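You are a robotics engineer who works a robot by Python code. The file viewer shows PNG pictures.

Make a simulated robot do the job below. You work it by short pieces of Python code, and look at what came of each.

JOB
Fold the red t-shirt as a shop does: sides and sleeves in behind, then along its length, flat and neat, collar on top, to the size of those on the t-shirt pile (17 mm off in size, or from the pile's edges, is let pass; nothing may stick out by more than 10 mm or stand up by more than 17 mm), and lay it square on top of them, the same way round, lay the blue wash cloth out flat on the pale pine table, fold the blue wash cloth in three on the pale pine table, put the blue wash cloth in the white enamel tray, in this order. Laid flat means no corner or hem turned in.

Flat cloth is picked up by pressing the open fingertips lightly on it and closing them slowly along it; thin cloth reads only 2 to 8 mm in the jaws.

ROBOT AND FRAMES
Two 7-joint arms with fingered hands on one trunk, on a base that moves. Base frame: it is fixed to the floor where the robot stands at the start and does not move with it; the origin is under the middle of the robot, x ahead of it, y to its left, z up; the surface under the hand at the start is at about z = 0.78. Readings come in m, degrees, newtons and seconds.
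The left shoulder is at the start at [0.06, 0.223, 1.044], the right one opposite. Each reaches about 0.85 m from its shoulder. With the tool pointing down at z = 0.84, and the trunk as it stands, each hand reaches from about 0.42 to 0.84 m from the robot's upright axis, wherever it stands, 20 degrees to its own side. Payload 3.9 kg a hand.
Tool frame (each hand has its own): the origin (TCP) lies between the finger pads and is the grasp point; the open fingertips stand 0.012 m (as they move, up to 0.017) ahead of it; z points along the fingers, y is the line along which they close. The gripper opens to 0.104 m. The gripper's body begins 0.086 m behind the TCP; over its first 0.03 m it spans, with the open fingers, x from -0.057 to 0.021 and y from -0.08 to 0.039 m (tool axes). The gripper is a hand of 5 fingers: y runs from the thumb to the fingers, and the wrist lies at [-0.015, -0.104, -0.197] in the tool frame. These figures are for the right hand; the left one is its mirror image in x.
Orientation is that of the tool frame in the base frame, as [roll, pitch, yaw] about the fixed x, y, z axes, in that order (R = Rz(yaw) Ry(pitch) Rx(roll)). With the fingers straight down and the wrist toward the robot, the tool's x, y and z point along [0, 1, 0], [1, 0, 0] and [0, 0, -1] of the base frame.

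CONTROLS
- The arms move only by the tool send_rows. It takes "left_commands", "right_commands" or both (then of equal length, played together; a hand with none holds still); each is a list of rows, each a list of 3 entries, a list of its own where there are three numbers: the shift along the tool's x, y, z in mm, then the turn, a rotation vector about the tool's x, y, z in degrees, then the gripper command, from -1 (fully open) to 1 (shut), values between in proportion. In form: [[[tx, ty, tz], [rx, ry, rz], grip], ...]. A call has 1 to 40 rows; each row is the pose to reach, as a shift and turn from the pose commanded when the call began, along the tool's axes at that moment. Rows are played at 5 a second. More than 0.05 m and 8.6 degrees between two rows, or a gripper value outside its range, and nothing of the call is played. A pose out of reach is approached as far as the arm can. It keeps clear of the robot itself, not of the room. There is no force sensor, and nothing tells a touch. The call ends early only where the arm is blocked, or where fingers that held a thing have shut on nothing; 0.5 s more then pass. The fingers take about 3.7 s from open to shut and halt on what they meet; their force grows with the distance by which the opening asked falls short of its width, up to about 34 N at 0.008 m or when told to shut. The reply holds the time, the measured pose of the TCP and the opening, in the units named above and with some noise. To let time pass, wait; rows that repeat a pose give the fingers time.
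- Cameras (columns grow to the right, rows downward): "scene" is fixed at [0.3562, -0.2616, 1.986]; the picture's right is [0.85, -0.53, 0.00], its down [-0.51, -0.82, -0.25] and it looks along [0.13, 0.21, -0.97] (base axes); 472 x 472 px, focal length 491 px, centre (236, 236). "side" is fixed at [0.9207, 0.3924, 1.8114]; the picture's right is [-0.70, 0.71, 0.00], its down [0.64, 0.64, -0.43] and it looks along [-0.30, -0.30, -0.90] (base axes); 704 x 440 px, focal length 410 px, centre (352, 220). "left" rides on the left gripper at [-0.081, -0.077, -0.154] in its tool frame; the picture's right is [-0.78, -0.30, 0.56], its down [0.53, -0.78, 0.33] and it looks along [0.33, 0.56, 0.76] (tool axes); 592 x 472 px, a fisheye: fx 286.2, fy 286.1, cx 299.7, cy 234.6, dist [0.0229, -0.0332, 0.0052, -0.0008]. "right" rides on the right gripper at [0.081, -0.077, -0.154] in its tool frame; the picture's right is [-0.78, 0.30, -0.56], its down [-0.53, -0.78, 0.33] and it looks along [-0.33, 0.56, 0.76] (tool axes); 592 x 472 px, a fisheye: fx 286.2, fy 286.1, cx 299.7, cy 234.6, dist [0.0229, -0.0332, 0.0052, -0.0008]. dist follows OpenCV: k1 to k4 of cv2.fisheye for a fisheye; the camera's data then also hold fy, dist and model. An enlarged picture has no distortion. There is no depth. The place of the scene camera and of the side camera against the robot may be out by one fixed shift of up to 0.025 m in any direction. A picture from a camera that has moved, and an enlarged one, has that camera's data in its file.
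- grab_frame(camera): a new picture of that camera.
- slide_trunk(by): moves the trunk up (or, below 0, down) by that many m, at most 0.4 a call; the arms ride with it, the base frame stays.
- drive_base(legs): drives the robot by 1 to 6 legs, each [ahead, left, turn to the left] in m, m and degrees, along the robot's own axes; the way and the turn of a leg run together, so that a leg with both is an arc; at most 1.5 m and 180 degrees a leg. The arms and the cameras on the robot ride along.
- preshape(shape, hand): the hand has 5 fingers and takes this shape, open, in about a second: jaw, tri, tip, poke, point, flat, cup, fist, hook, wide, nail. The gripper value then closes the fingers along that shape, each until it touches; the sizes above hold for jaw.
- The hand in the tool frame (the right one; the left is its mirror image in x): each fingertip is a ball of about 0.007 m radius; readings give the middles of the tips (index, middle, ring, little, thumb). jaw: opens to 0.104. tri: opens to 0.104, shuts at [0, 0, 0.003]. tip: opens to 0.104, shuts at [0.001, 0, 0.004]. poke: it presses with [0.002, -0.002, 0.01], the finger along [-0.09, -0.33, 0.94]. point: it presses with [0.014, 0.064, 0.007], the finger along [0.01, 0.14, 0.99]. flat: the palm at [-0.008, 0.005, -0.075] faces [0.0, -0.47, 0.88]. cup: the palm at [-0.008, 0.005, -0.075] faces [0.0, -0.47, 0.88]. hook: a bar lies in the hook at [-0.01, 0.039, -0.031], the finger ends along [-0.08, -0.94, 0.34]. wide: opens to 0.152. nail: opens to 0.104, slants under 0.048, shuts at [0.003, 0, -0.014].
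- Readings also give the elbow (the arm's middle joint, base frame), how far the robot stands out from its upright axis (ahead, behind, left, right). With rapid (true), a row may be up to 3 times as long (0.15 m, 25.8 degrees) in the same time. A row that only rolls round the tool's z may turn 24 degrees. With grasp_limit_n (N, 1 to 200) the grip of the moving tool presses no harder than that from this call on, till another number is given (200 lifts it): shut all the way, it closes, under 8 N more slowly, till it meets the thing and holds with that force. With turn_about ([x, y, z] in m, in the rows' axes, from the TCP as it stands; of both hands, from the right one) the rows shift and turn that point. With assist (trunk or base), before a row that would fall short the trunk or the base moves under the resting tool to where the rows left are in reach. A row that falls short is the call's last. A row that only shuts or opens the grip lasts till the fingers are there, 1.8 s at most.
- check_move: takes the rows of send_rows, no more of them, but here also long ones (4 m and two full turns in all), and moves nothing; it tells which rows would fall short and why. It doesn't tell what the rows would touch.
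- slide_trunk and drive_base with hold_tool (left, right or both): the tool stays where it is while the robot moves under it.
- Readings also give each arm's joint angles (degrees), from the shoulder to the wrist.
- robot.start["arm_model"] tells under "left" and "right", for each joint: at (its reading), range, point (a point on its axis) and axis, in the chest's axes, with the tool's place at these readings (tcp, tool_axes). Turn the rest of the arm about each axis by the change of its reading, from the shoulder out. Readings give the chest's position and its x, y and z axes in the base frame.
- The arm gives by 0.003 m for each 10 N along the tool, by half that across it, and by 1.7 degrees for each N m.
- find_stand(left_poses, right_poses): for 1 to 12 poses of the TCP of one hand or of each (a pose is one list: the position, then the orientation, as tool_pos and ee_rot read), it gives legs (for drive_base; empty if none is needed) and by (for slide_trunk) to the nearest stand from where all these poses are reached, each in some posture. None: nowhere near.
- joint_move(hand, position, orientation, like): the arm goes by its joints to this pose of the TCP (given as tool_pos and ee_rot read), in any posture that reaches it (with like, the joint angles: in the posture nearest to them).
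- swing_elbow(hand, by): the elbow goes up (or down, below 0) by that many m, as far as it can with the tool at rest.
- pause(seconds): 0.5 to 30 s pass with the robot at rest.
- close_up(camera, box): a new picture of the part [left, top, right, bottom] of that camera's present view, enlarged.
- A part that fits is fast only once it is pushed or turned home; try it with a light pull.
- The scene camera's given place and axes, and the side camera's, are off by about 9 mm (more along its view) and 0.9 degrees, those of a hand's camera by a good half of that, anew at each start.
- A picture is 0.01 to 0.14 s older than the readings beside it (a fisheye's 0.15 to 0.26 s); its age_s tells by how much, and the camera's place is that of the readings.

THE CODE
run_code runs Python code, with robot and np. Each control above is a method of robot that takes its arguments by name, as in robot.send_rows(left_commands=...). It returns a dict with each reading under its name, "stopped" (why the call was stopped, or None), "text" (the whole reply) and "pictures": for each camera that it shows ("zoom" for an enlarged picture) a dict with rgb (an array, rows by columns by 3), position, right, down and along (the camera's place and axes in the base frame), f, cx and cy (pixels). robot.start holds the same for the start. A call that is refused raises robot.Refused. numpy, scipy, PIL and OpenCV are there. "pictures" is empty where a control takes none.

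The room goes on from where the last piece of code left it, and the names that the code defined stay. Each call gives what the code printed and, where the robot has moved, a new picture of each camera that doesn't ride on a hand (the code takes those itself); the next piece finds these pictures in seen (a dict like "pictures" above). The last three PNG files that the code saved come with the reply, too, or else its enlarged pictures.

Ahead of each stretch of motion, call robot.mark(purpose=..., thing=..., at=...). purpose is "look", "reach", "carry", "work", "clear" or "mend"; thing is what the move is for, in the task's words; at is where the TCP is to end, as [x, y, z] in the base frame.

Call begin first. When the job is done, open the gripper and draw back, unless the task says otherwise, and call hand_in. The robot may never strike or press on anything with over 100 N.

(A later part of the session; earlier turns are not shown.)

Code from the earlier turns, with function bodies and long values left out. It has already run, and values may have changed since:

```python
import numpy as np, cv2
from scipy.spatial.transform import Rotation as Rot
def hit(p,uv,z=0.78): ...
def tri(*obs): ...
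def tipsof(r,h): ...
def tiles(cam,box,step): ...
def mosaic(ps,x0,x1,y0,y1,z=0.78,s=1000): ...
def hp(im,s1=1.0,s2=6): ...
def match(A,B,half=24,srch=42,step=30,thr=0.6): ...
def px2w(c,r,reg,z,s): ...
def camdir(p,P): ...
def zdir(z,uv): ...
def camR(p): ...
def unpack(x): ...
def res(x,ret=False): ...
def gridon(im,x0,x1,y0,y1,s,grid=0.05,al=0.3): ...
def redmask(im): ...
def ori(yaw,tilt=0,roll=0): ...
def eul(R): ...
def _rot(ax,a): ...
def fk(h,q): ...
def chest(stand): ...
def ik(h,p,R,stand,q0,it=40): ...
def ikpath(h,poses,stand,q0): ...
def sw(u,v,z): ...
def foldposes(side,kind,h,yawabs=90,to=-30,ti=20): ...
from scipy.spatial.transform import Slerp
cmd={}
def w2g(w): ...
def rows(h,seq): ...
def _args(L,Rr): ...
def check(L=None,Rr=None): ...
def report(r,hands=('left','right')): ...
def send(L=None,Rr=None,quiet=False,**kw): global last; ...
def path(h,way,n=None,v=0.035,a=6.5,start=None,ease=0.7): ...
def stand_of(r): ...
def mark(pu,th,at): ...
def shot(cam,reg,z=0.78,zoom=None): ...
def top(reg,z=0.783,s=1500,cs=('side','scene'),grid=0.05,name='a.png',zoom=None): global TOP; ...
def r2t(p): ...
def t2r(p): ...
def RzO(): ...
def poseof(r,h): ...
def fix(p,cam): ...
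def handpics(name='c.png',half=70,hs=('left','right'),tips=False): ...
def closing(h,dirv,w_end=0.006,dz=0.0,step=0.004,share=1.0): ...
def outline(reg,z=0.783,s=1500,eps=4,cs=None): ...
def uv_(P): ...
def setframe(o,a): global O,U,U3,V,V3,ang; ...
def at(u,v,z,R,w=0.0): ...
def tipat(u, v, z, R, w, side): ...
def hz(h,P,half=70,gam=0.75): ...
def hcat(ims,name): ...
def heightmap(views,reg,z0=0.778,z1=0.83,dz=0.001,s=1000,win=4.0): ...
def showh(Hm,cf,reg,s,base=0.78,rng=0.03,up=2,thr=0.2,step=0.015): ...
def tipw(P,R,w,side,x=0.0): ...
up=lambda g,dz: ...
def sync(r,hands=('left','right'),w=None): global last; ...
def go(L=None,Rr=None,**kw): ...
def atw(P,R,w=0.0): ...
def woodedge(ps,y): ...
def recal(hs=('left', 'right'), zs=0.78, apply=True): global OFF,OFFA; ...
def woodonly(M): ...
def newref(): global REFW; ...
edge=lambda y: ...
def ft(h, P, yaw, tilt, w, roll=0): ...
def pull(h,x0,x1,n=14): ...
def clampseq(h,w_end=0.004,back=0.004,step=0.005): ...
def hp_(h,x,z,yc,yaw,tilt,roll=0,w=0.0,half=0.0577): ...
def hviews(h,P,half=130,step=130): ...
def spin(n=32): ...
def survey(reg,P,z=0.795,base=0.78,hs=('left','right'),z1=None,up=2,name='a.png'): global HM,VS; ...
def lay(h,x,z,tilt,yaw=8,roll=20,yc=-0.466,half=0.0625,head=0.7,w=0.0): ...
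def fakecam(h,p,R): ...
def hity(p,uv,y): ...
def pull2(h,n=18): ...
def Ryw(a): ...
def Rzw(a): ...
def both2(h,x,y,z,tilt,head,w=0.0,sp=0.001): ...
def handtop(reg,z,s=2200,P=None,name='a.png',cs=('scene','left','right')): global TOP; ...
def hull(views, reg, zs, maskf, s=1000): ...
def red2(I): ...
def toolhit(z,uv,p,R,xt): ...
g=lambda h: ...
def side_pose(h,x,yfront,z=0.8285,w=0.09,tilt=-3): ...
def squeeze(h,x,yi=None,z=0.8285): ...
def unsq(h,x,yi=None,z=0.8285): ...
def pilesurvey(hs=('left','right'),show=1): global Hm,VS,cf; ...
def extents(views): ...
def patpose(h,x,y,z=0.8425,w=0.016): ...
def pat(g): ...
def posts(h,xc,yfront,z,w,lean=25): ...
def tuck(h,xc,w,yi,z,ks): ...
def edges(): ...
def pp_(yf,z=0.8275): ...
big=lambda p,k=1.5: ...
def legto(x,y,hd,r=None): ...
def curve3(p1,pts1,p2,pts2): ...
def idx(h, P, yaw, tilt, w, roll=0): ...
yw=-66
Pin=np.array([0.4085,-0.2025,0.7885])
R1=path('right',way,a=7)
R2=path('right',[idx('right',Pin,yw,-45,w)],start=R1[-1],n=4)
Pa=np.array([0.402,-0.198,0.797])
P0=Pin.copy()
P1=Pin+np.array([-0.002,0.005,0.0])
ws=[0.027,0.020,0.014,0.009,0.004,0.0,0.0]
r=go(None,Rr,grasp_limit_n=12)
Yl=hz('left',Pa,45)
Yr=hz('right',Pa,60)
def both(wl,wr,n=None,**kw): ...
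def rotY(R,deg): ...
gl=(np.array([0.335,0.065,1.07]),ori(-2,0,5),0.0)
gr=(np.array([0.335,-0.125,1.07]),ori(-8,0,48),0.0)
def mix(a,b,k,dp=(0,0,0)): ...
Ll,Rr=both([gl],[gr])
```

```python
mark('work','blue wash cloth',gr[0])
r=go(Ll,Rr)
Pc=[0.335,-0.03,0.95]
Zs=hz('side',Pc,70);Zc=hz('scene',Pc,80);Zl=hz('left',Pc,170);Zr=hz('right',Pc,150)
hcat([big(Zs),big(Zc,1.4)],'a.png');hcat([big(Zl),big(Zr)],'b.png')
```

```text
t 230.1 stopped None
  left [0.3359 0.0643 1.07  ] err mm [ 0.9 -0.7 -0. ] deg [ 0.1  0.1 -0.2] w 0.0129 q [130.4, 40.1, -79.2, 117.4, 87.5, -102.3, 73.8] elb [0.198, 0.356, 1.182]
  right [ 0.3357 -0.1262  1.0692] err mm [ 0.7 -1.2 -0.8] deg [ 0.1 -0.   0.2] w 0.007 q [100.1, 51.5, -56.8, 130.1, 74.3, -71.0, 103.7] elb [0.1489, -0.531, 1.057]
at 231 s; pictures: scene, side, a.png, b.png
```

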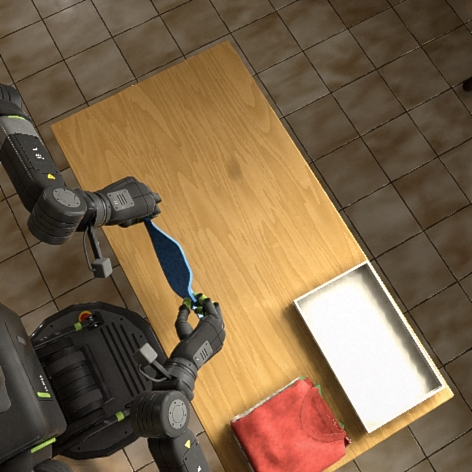

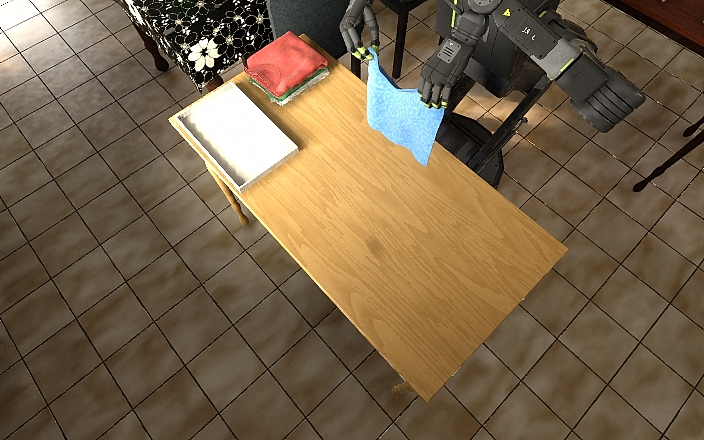

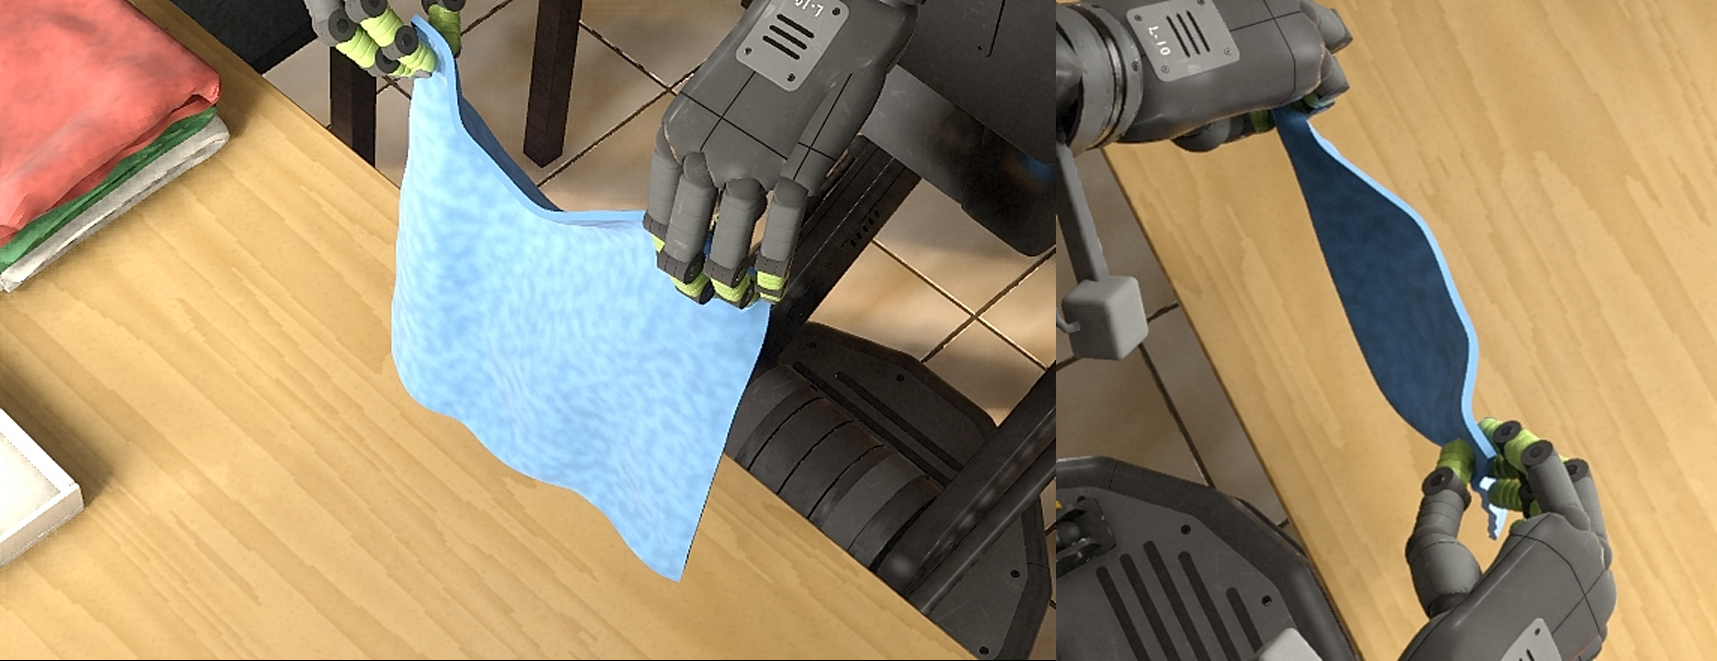

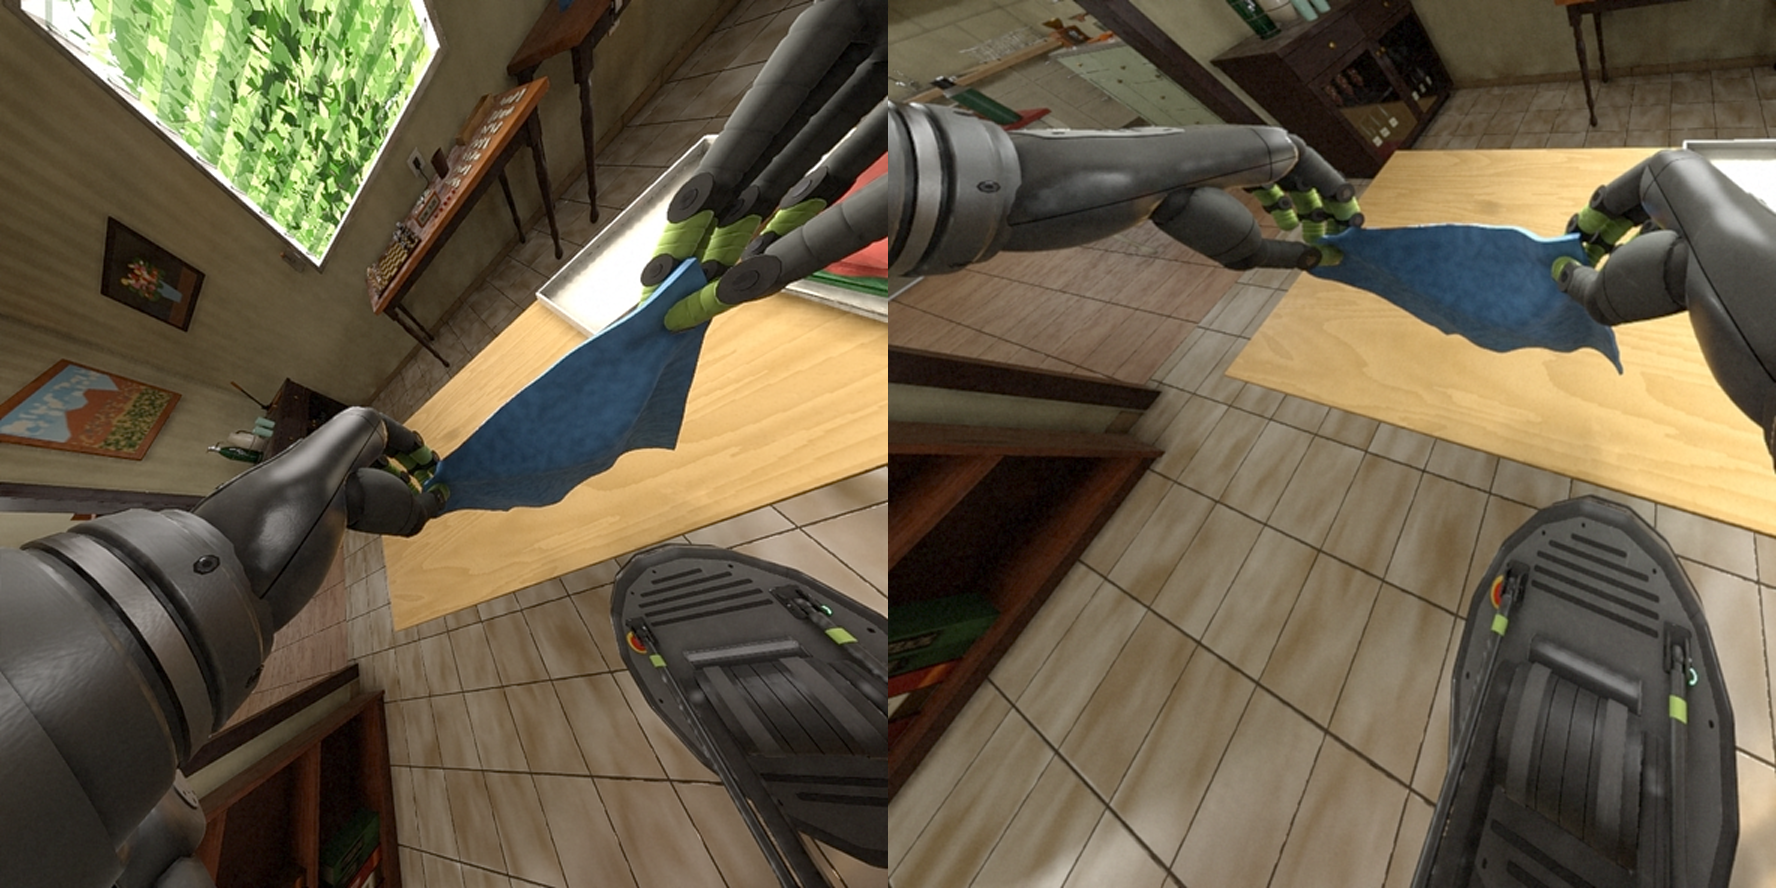

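```python
E=tri((Zl,(676/1.5,449/1.5)),(Zr,((1622-888)/1.5,373/1.5)));print('E',E)
At=tri((Zl,(696/1.5,259/1.5)),(Zs,(417/1.5,17/1.5)));print('A',At)
botL=np.array([(676,449),(640,448),(618,455),(608,468),(580,482),(560,498),(535,506),(500,510),(470,510),(445,513)])/1.5
botS=np.array([(392,310),(392,350),(400,380),(415,402),(455,417),(480,445),(510,467),(540,480),(580,490),(605,510),(630,545),(660,572),(683,580)])/1.5
botR=(np.array([(1622,373),(1600,350),(1560,348),(1510,350),(1480,345),(1450,335),(1420,322),(1390,305),(1350,288),(1320,275)])-[888,0])/1.5
print(curve3(Zl,botL,Zs,botS).round(3))
print(curve3(Zr,botR,Zs,botS).round(3))
print([hit(Zs,(683/1.5,580/1.5),z).round(3) for z in (0.82,0.83,0.84)])
topS=np.array([(417,17),(445,50),(455,90),(462,125),(490,160),(530,198),(555,215),(600,214),(645,214)])/1.5
topC=(np.array([(1490,465),(1468,425),(1468,390),(1473,350),(1455,300),(1430,240),(1410,210),(1360,170),(1320,135),(1305,112)])-[1056,0])/1.4
T=curve3(Zs,topS,Zc,topC);print(T.round(3),np.linalg.norm(np.diff(T,axis=0),axis=1).sum())
```

```text
E (array([ 0.31281398, -0.13904781,  0.84681892]), [0.0089, 0.0089])
A (array([ 0.3416326 , -0.13268883,  1.08875058]), [0.001, 0.001])
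[[ 0.315 -0.163  0.76 ]
 [ 0.337 -0.127  0.781]
 [ 0.34  -0.096  0.798]
 [ 0.333 -0.075  0.784]
 [ 0.334 -0.028  0.792]
 [ 0.326  0.013  0.802]
 [ 0.334  0.057  0.801]
 [ 0.351  0.105  0.838]
 [ 0.371  0.128  0.886]
 [ 0.384  0.145  0.923]]
[[ 0.334 -0.134  0.78 ]
 [ 0.352 -0.107  0.808]
 [ 0.348 -0.054  0.808]
 [ 0.335  0.011  0.817]
 [ 0.338  0.06   0.809]
 [ 0.343  0.101  0.825]
 [ 0.354  0.118  0.862]
 [ 0.367  0.133  0.899]
 [ 0.378  0.15   0.941]
 [ 0.385  0.16   0.968]]
[array([0.341, 0.099, 0.82 ]), array([0.347, 0.102, 0.83 ]), array([0.353, 0.105, 0.84 ])]
[[ 0.341 -0.132  1.087]
 [ 0.344 -0.11   1.083]
 [ 0.355 -0.092  1.077]
 [ 0.361 -0.081  1.066]
 [ 0.365 -0.057  1.062]
 [ 0.37  -0.026  1.062]
 [ 0.369 -0.01   1.062]
 [ 0.36   0.011  1.072]
 [ 0.353  0.031  1.081]] 0.181935040391687
at 231 s; pictures: none, as the robot has not moved
```

```python
import time
time.sleep(2)
Pe=[0.33,-0.14,0.83]
Zl=hz('left',Pe,45);Zr=hz('right',Pe,45);Zs=hz('side',[0.335,-0.03,0.9],55);Zc=hz('scene',Pe,30)
hcat([big(Zs),big(Zc,1.4)],'a.png');hcat([big(Zl,1),big(Zr,1)],'b.png')
```

```text
at 233 s; pictures: a.png, b.png
```

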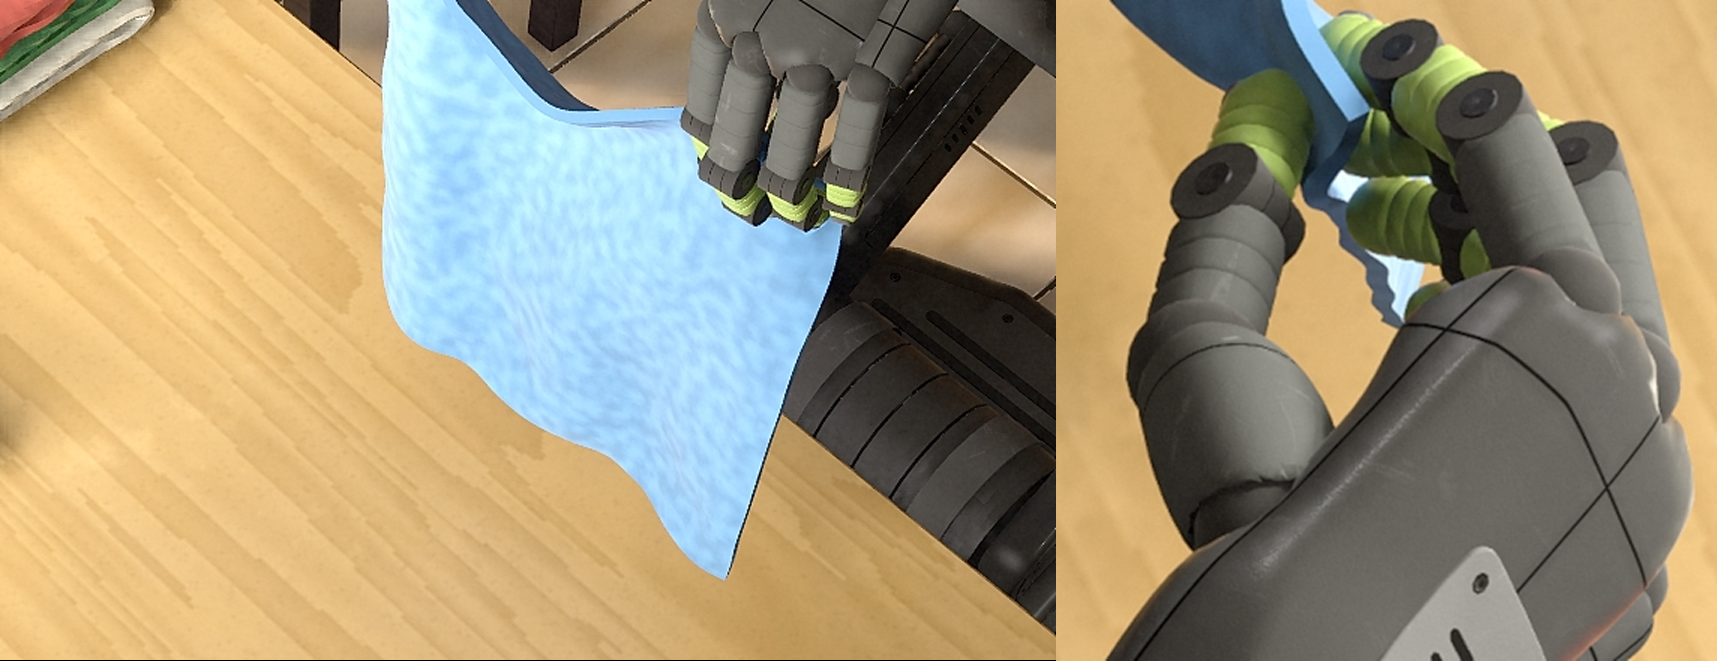

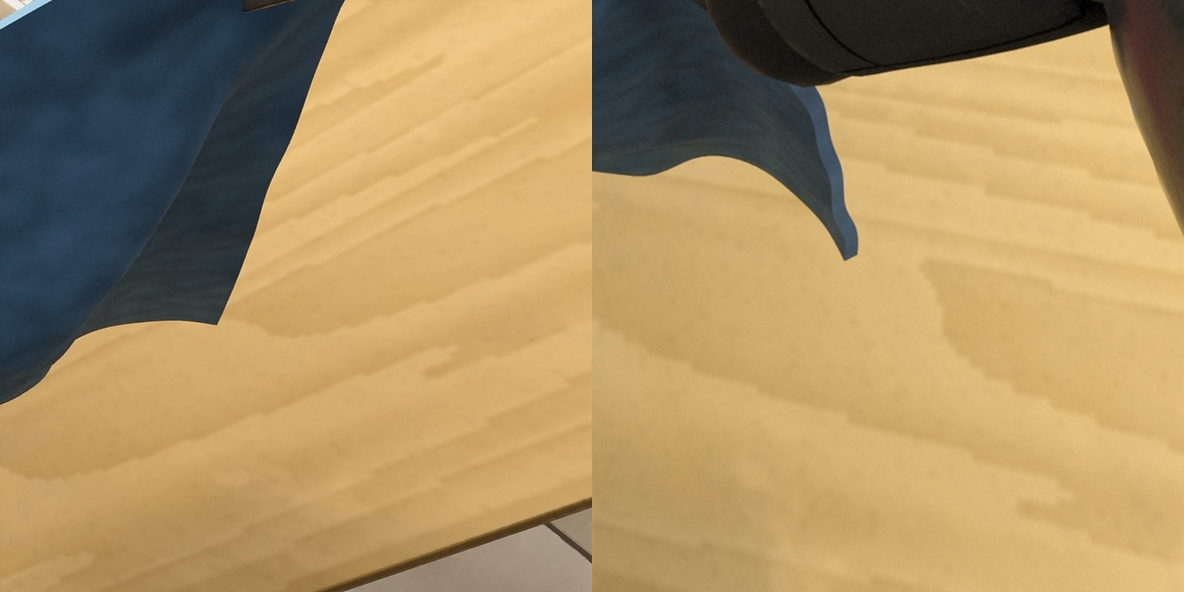

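```python
E=tri((Zl,(217,324)),(Zr,(846-592,260)));print('E',E)
print([hit(Zs,(727/1.5,579/1.5),z).round(3) for z in (0.81,0.82,0.83,0.84)])
Pb=[0.34,0.10,0.83]
Zl2=hz('left',Pb,60);Zr2=hz('right',Pb,60)
hcat([big(Zl2,1),big(Zr2,1)],'b.png')
```

```text
E (array([ 0.32400084, -0.13776203,  0.83921233]), [0.0006, 0.0006])
[array([0.338, 0.095, 0.81 ]), array([0.344, 0.098, 0.82 ]), array([0.35 , 0.101, 0.83 ]), array([0.356, 0.104, 0.84 ])]
at 233 s; pictures: b.png
```

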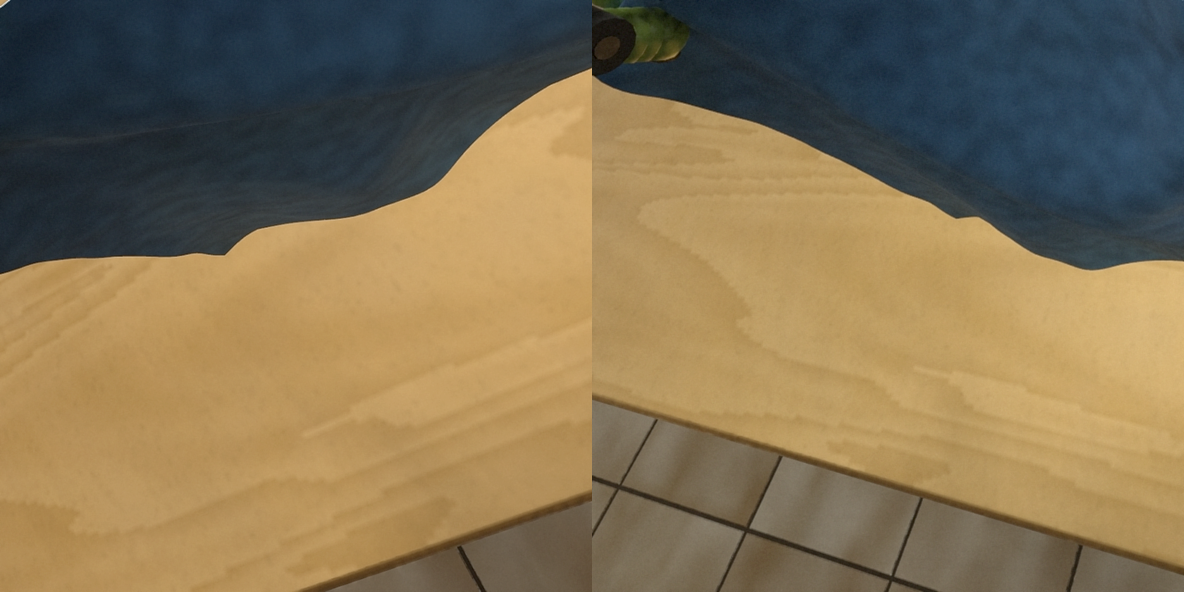

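```python
def pair(x,z,yc,half,k,dzl=0):
    Rl=Slerp([0,1],Rot.from_matrix([ori(-2,0,5),ori(-15,-42,0)]))([k]).as_matrix()[0]
    Rr_=Slerp([0,1],Rot.from_matrix([ori(-8,0,48),ori(-64,-43,0)]))([k]).as_matrix()[0]
    return (np.array([x+0.002,yc+half,z+dzl]),Rl,0.0),(np.array([x-0.002,yc-half,z]),Rr_,0.0)
W0=[pair(0.275,1.042,0.005,0.098,0.35)]
W1=[pair(0.312,1.010,0.008,0.0985,0.42),pair(0.385,0.953,0.01,0.0985,0.58),pair(0.458,0.872,0.01,0.0985,0.8),pair(0.497,0.818,0.01,0.0985,0.96,0.001),pair(0.512,0.801,0.01,0.0985,1,0.002)]
La,Ra=both([w[0] for w in W0],[w[1] for w in W0],n=6)
Lb=path('left',[w[0] for w in W1],n=16,start=La[-1]);Rb=path('right',[w[1] for w in W1],n=16,start=Ra[-1])
check(La+Lb,Ra+Rb)
import linecache
```

```text
every row is in reach
left fingertips at the last pose, as now bent (base frame): [[0.52, 0.102, 0.791], [0.525, 0.117, 0.792], [0.528, 0.134, 0.797], [0.541, 0.145, 0.804], [0.511, 0.109, 0.805]]
right fingertips at the last pose, as now bent (base frame): [[0.517, -0.09, 0.791], [0.502, -0.096, 0.793], [0.487, -0.104, 0.797], [0.478, -0.119, 0.805], [0.511, -0.083, 0.803]]
at 233 s; pictures: scene, side
```

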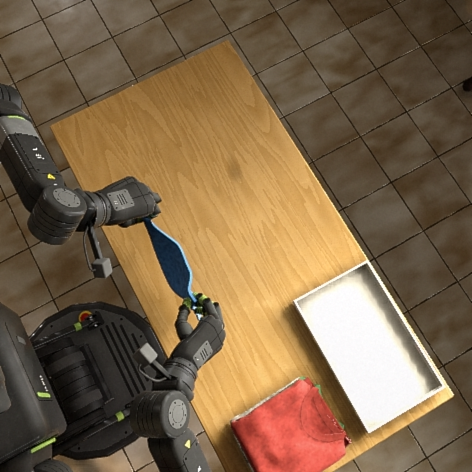

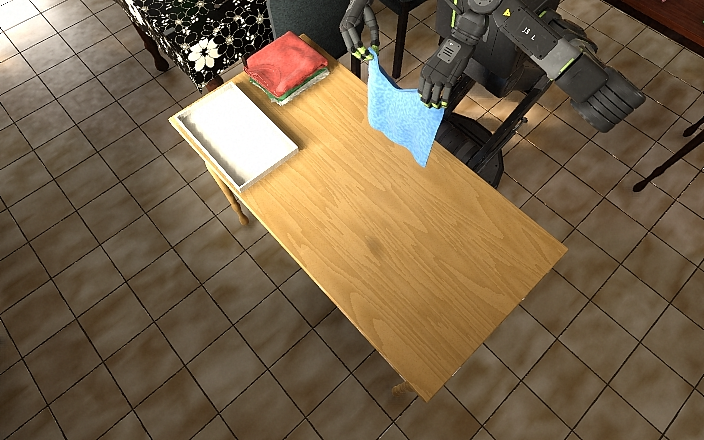

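```python
mark('work','blue wash cloth',Rb[-1][0])
r=go(La+Lb,Ra+Rb)
Pc=[0.39,0.01,0.785]
Zs=hz('side',Pc,62);Zc=hz('scene',Pc,80);Zl=hz('left',Pc,170);Zr=hz('right',Pc,170)
hcat([big(Zs),big(Zc,1.4)],'a.png');hcat([big(Zl),big(Zr)],'b.png')
```

```text
t 238.2 stopped None
  left [0.5152 0.1081 0.8023] err mm [ 1.2 -0.4 -0.7] deg [ 0.1 -0.  -0.1] w 0.0109 q [98.6, 15.6, -92.5, 39.1, 92.2, -91.8, 11.2] elb [0.288, 0.224, 1.037]
  right [ 0.5105 -0.089   0.8002] err mm [ 0.5 -0.5 -0.8] deg [0.  0.1 0.1] w 0.0047 q [92.9, 7.9, -79.3, 48.9, 84.3, -91.2, 101.6] elb [0.267, -0.316, 1.009]
at 238 s; pictures: scene, side, a.png, b.png
```

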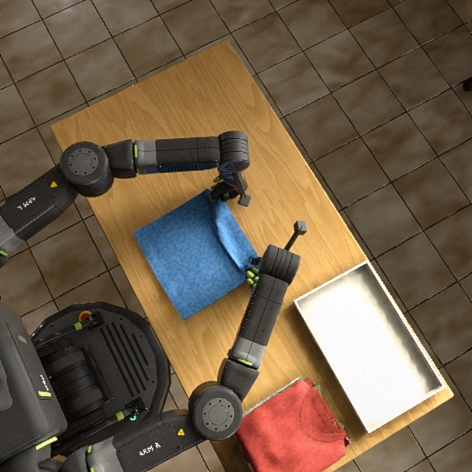

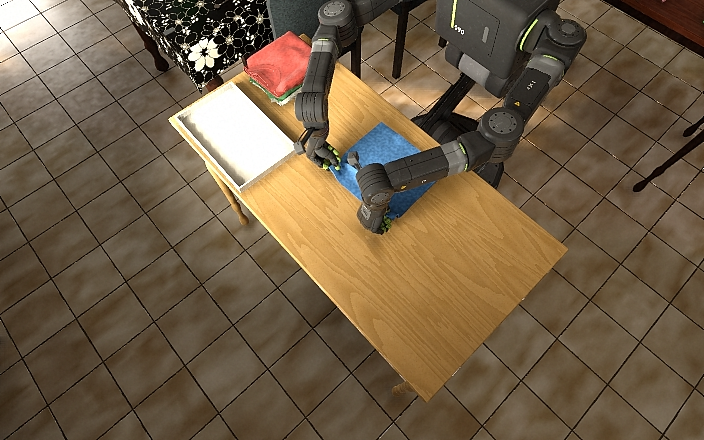

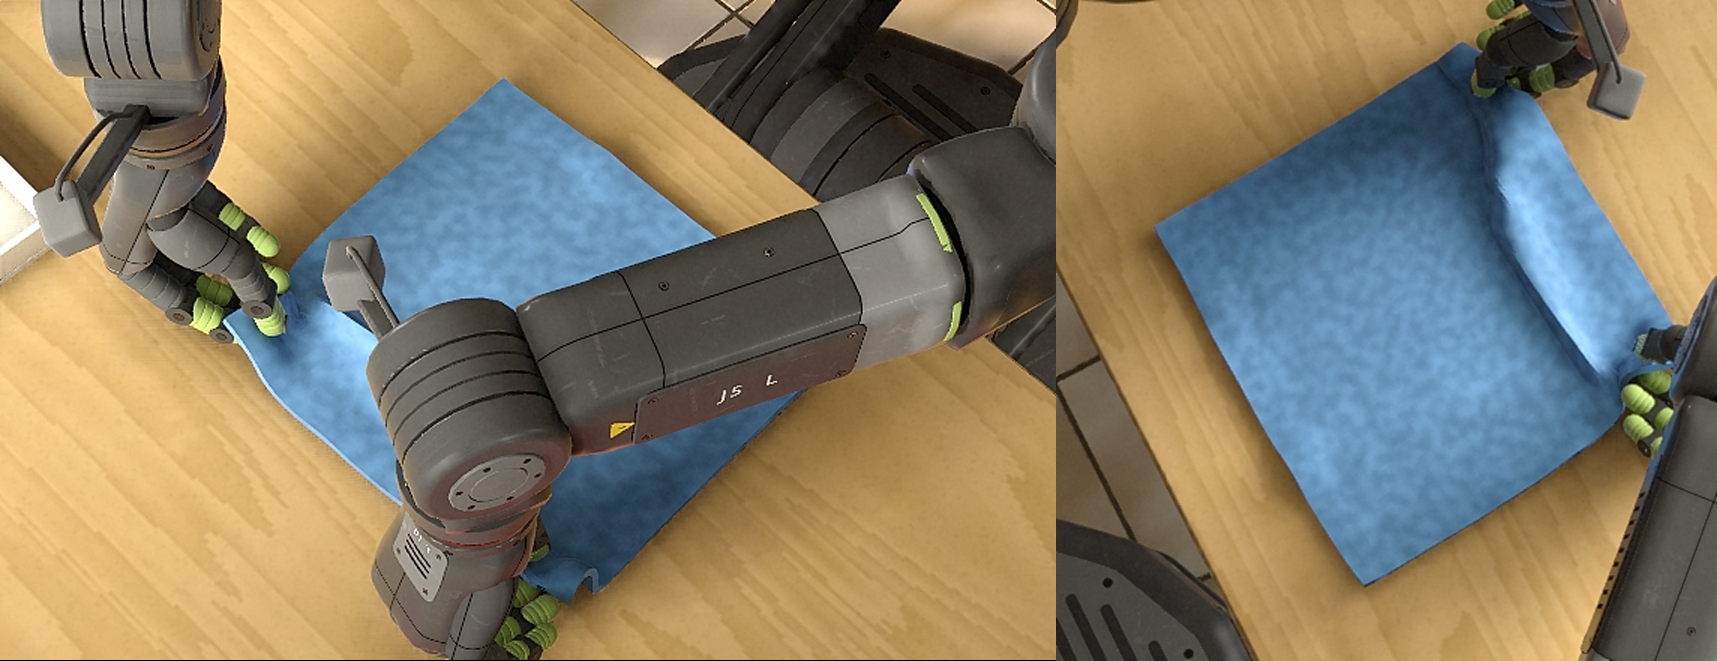

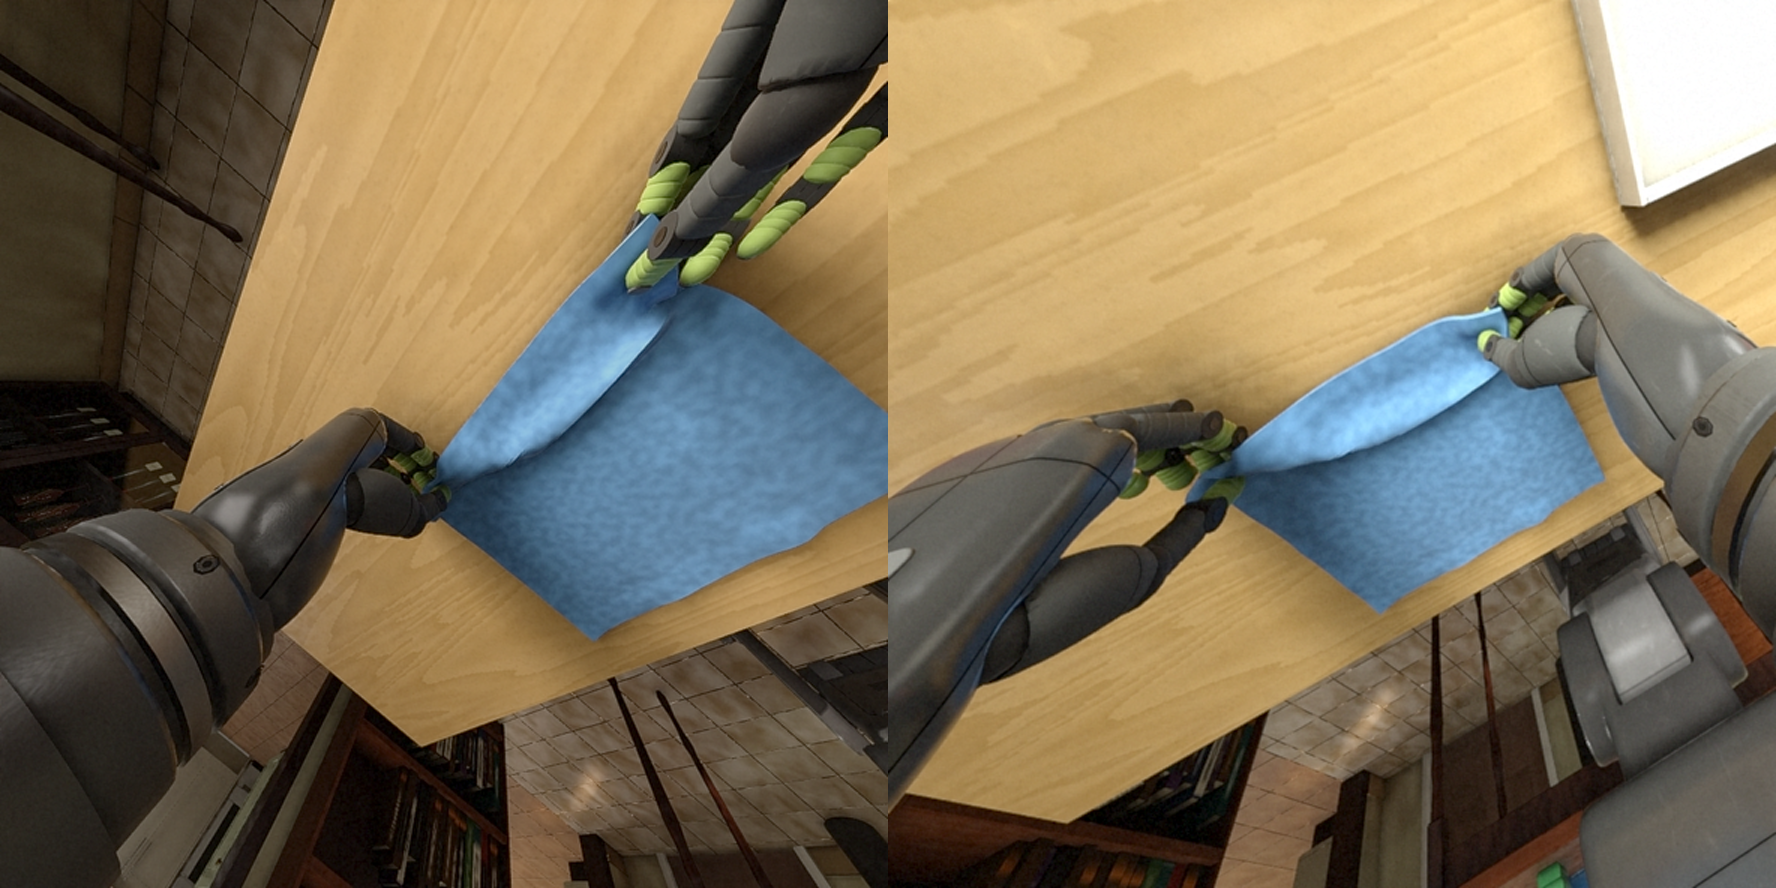

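```python
for nm,uv in(('nearL',(1155,227)),('nearR',(1365,585)),('farL',(1465,43)),('farhem',(1600,200))):
    print(nm,hit(Zc,((uv[0]-1056)/1.4,uv[1]/1.4),0.784 if 'near' in nm else 0.795).round(4))
reg=(0.25,0.56,-0.15,0.18)
survey(reg,[0.46,0.01,0.79],z=0.79,z1=0.83)
```

```text
nearL [0.2935 0.141  0.784 ]
nearR [ 0.2948 -0.1137  0.784 ]
farL [0.5145 0.1409 0.795 ]
farhem [0.5332 0.0113 0.795 ]
at 238 s; pictures: a.png
```

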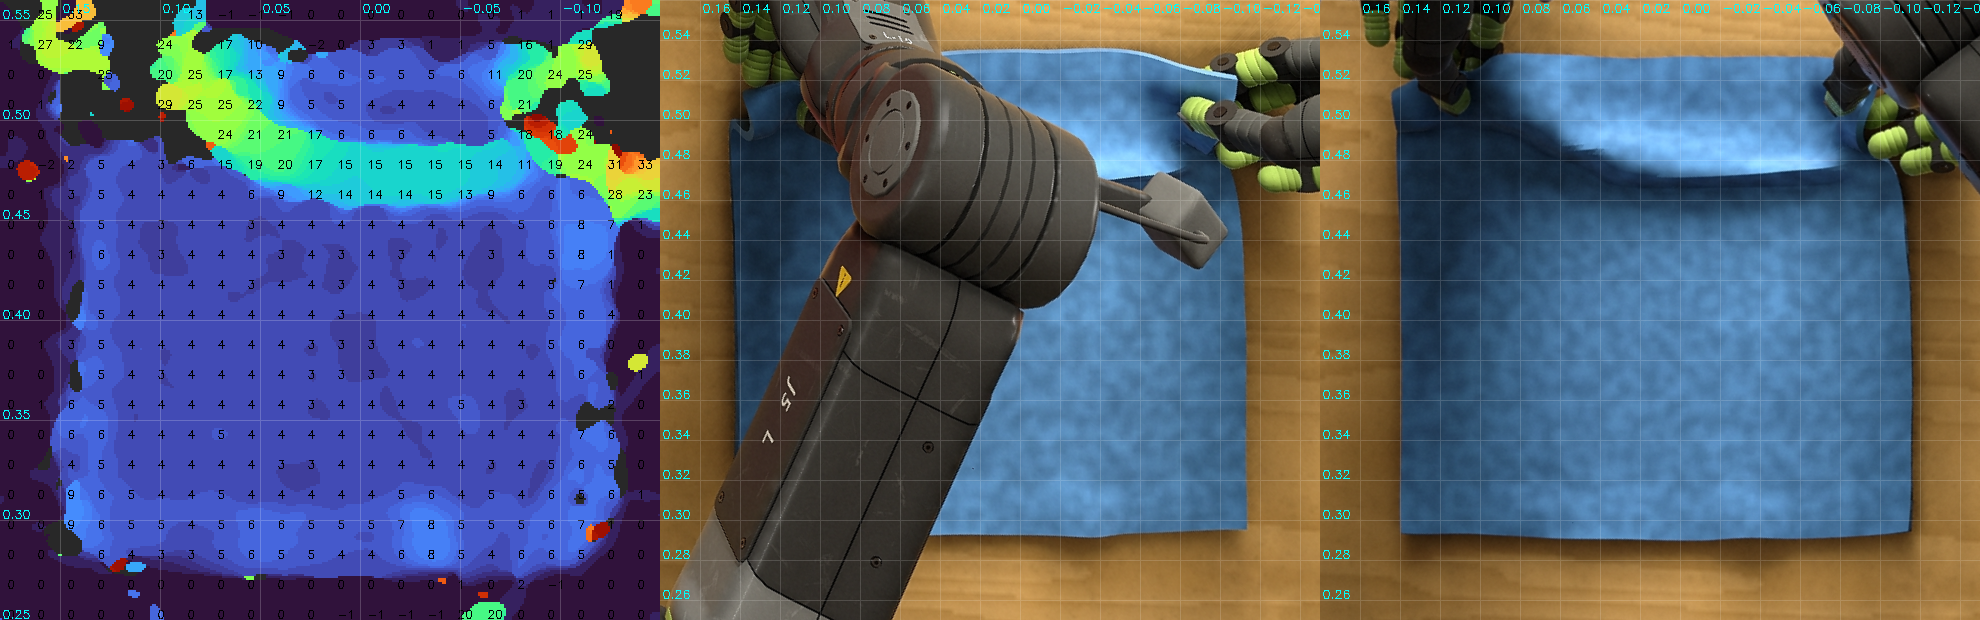

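```python
gl=(np.array([0.548,0.111,0.8005]),ori(-12,-30,0),0.0);gr=(np.array([0.540,-0.092,0.8005]),ori(-55,-38,0),0.0)
Ll,Rr=both([gl],[gr],n=5)
mark('work','blue wash cloth',gr[0])
r=go(Ll,Rr)
reg=(0.27,0.59,-0.15,0.18)
survey(reg,[0.48,0.01,0.79],z=0.79,z1=0.83)
```

```text
t 240.3 stopped None
  left [0.5494 0.1106 0.7996] err mm [ 1.4 -0.4 -0.9] deg [-0.1  0.  -0.1] w 0.0109 q [98.5, 20.5, -91.0, 46.5, 88.0, -81.0, 16.8] elb [0.282, 0.252, 1.037]
  right [ 0.5409 -0.0927  0.7997] err mm [ 0.9 -0.7 -0.8] deg [-0.2 -0.2 -0.1] w 0.0047 q [95.7, -2.4, -81.4, 28.7, 80.9, -90.3, 83.1] elb [0.271, -0.257, 1.024]
at 240 s; pictures: scene, side, a.png
```

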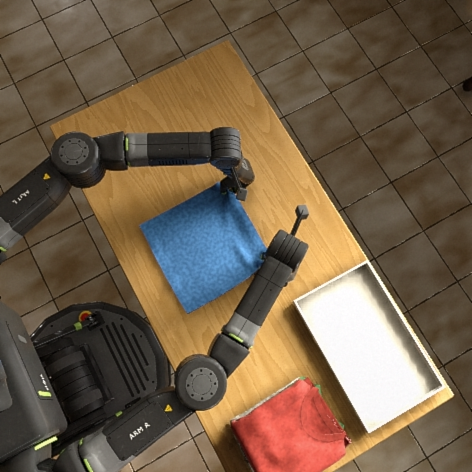

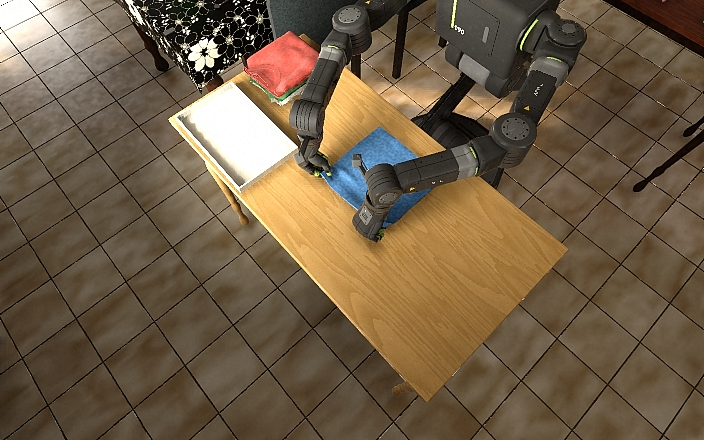

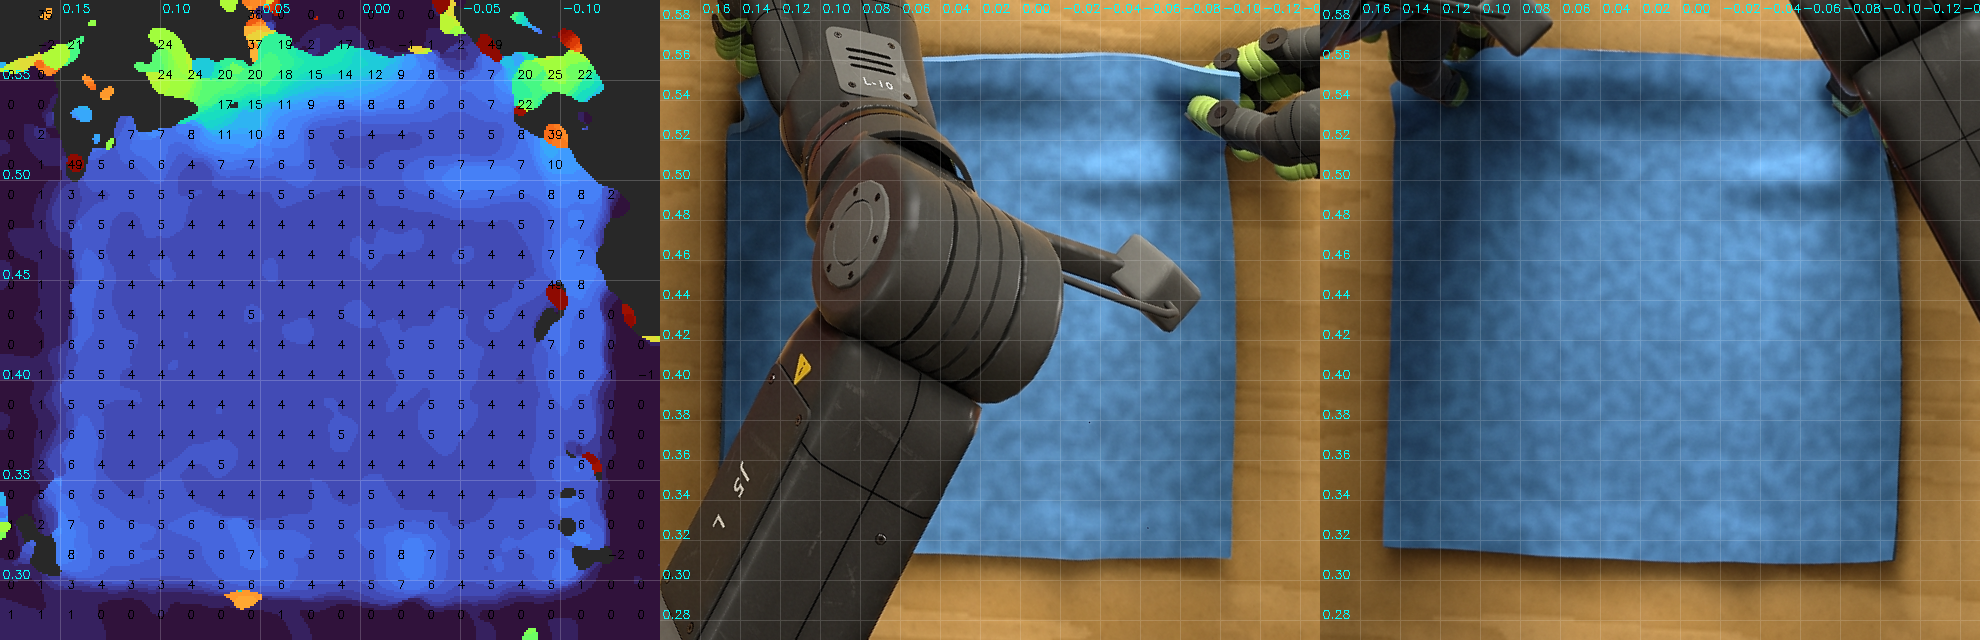

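```python
Pl=[0.545,0.125,0.795];Pr=[0.54,-0.09,0.795]
hcat([big(hz('side',Pl,18)),big(hz('scene',Pl,20),1.4)],'a.png');hcat([big(hz('right',Pl,40)),big(hz('left',Pr,40))],'b.png')
```

```text
at 240 s; pictures: a.png, b.png
```

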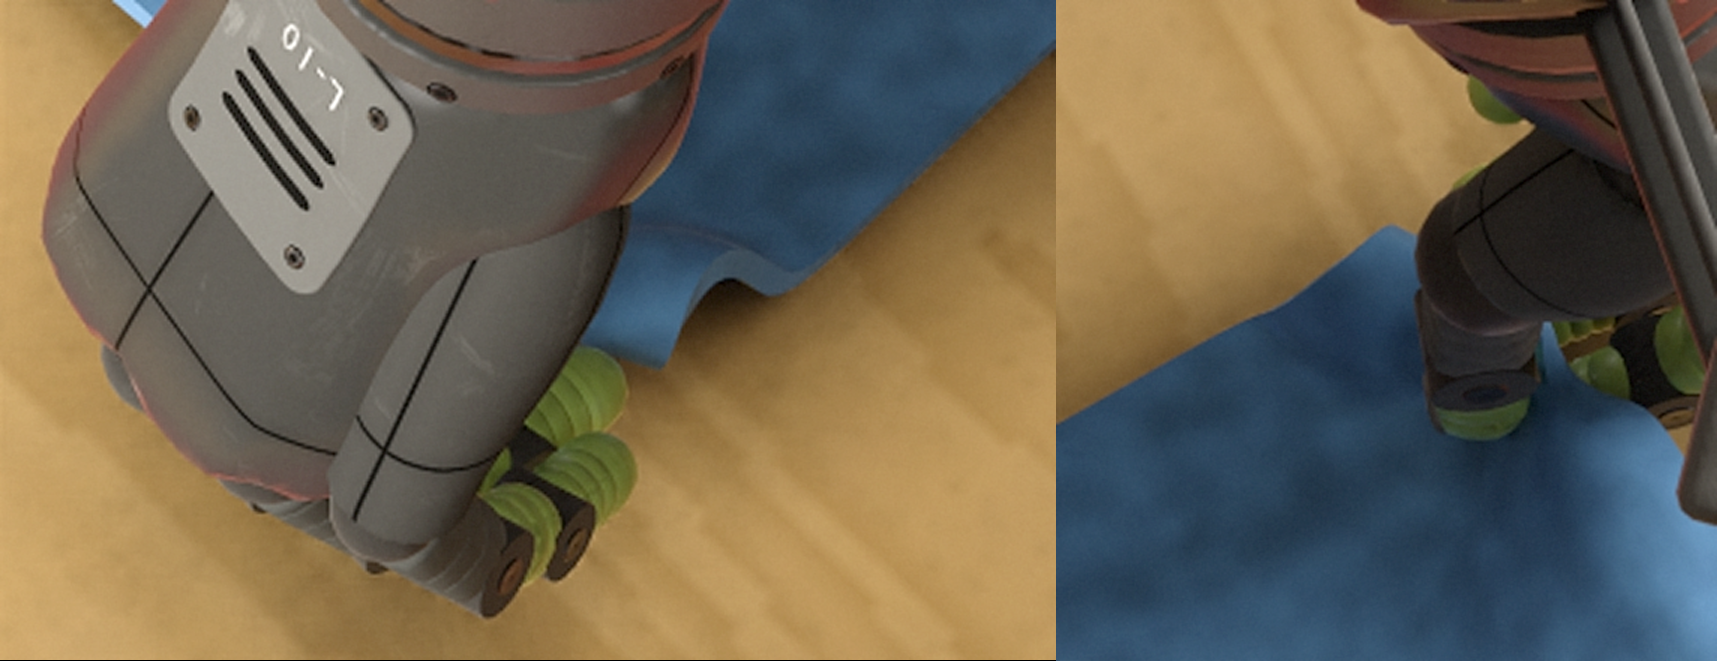

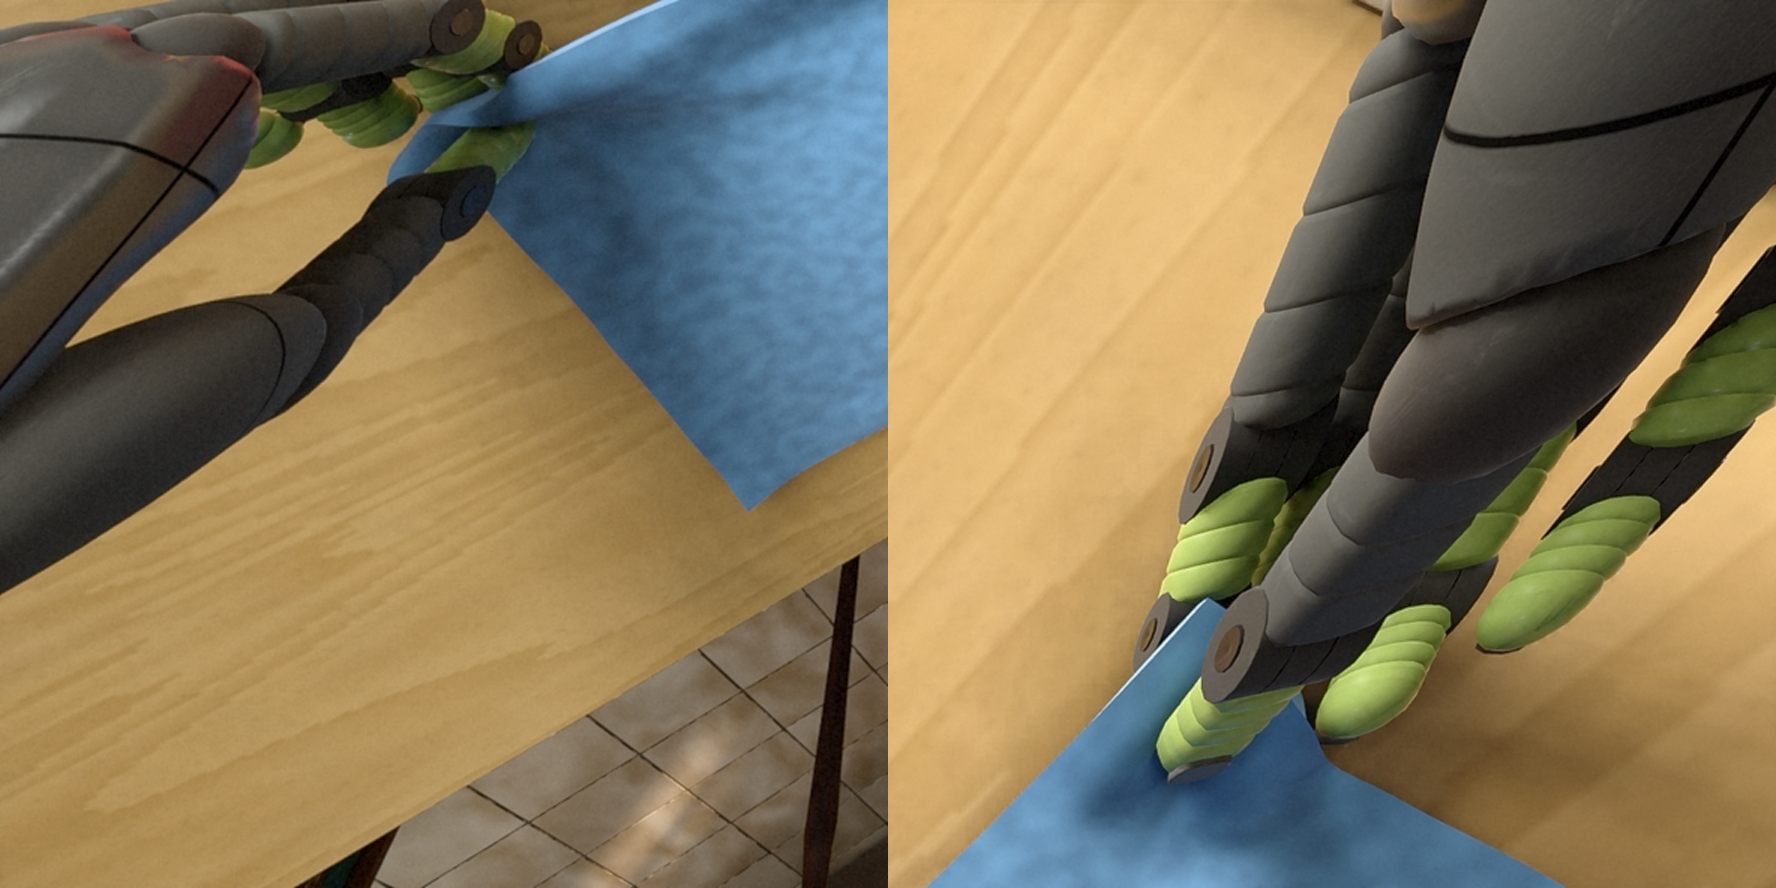

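```python
def release(h,dv,R2,out=0.03,w=0.026):
    p,R,_=cmd[h];w0=0.006;rows=[]
    for ww in (0.012,0.02,w): rows.append((p-R[:,1]*(ww-w0)/2,R,ww))
    F=rows[-1][0]+R@np.array([0,w/2+0.007,0.0035])
    g=tipw(F+np.array(dv)*out+[0,0,0.001],R2,w,1)
    return rows+path(h,[g],n=4,start=rows[-1])
Ll=release('left',[0.97,0.22,0],ori(-8,-20,0));Rr=release('right',[0.55,-0.83,0],ori(-48,-28,0))
YC=0.02;BX=-0.255
dyb=YC-0.012+0.0517   # lateral part of the coming drive
tl=ft('left',[0.50,YC+0.095-dyb+0.02,0.865],35,-3,0.05,4);tr=ft('right',[0.493,YC-0.095-dyb+0.02,0.865],35,-3,0.05,4)
wl=[up(Ll[-1],0.04),tl];wr=[up(Rr[-1],0.04),tr]
n=max(len(path('left',wl,start=Ll[-1],a=7.5)),len(path('right',wr,start=Rr[-1],a=7.5)))
L2=path('left',wl,start=Ll[-1],n=n);R2=path('right',wr,start=Rr[-1],n=n);print(n,tl[0],tr[0])
check(Ll+L2,Rr+R2)
```

```text
15 [0.47336902 0.09275916 0.87033559] [ 0.4650546  -0.12996715  0.87033559]
every row is in reach
left fingertips at the last pose, as now bent (base frame): [[0.479, 0.081, 0.866], [0.489, 0.095, 0.866], [0.496, 0.111, 0.868], [0.508, 0.121, 0.879], [0.469, 0.095, 0.87]]
right fingertips at the last pose, as now bent (base frame): [[0.47, -0.119, 0.866], [0.478, -0.135, 0.866], [0.484, -0.151, 0.868], [0.494, -0.163, 0.879], [0.461, -0.131, 0.869]]
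at 240 s; pictures: scene, side
```

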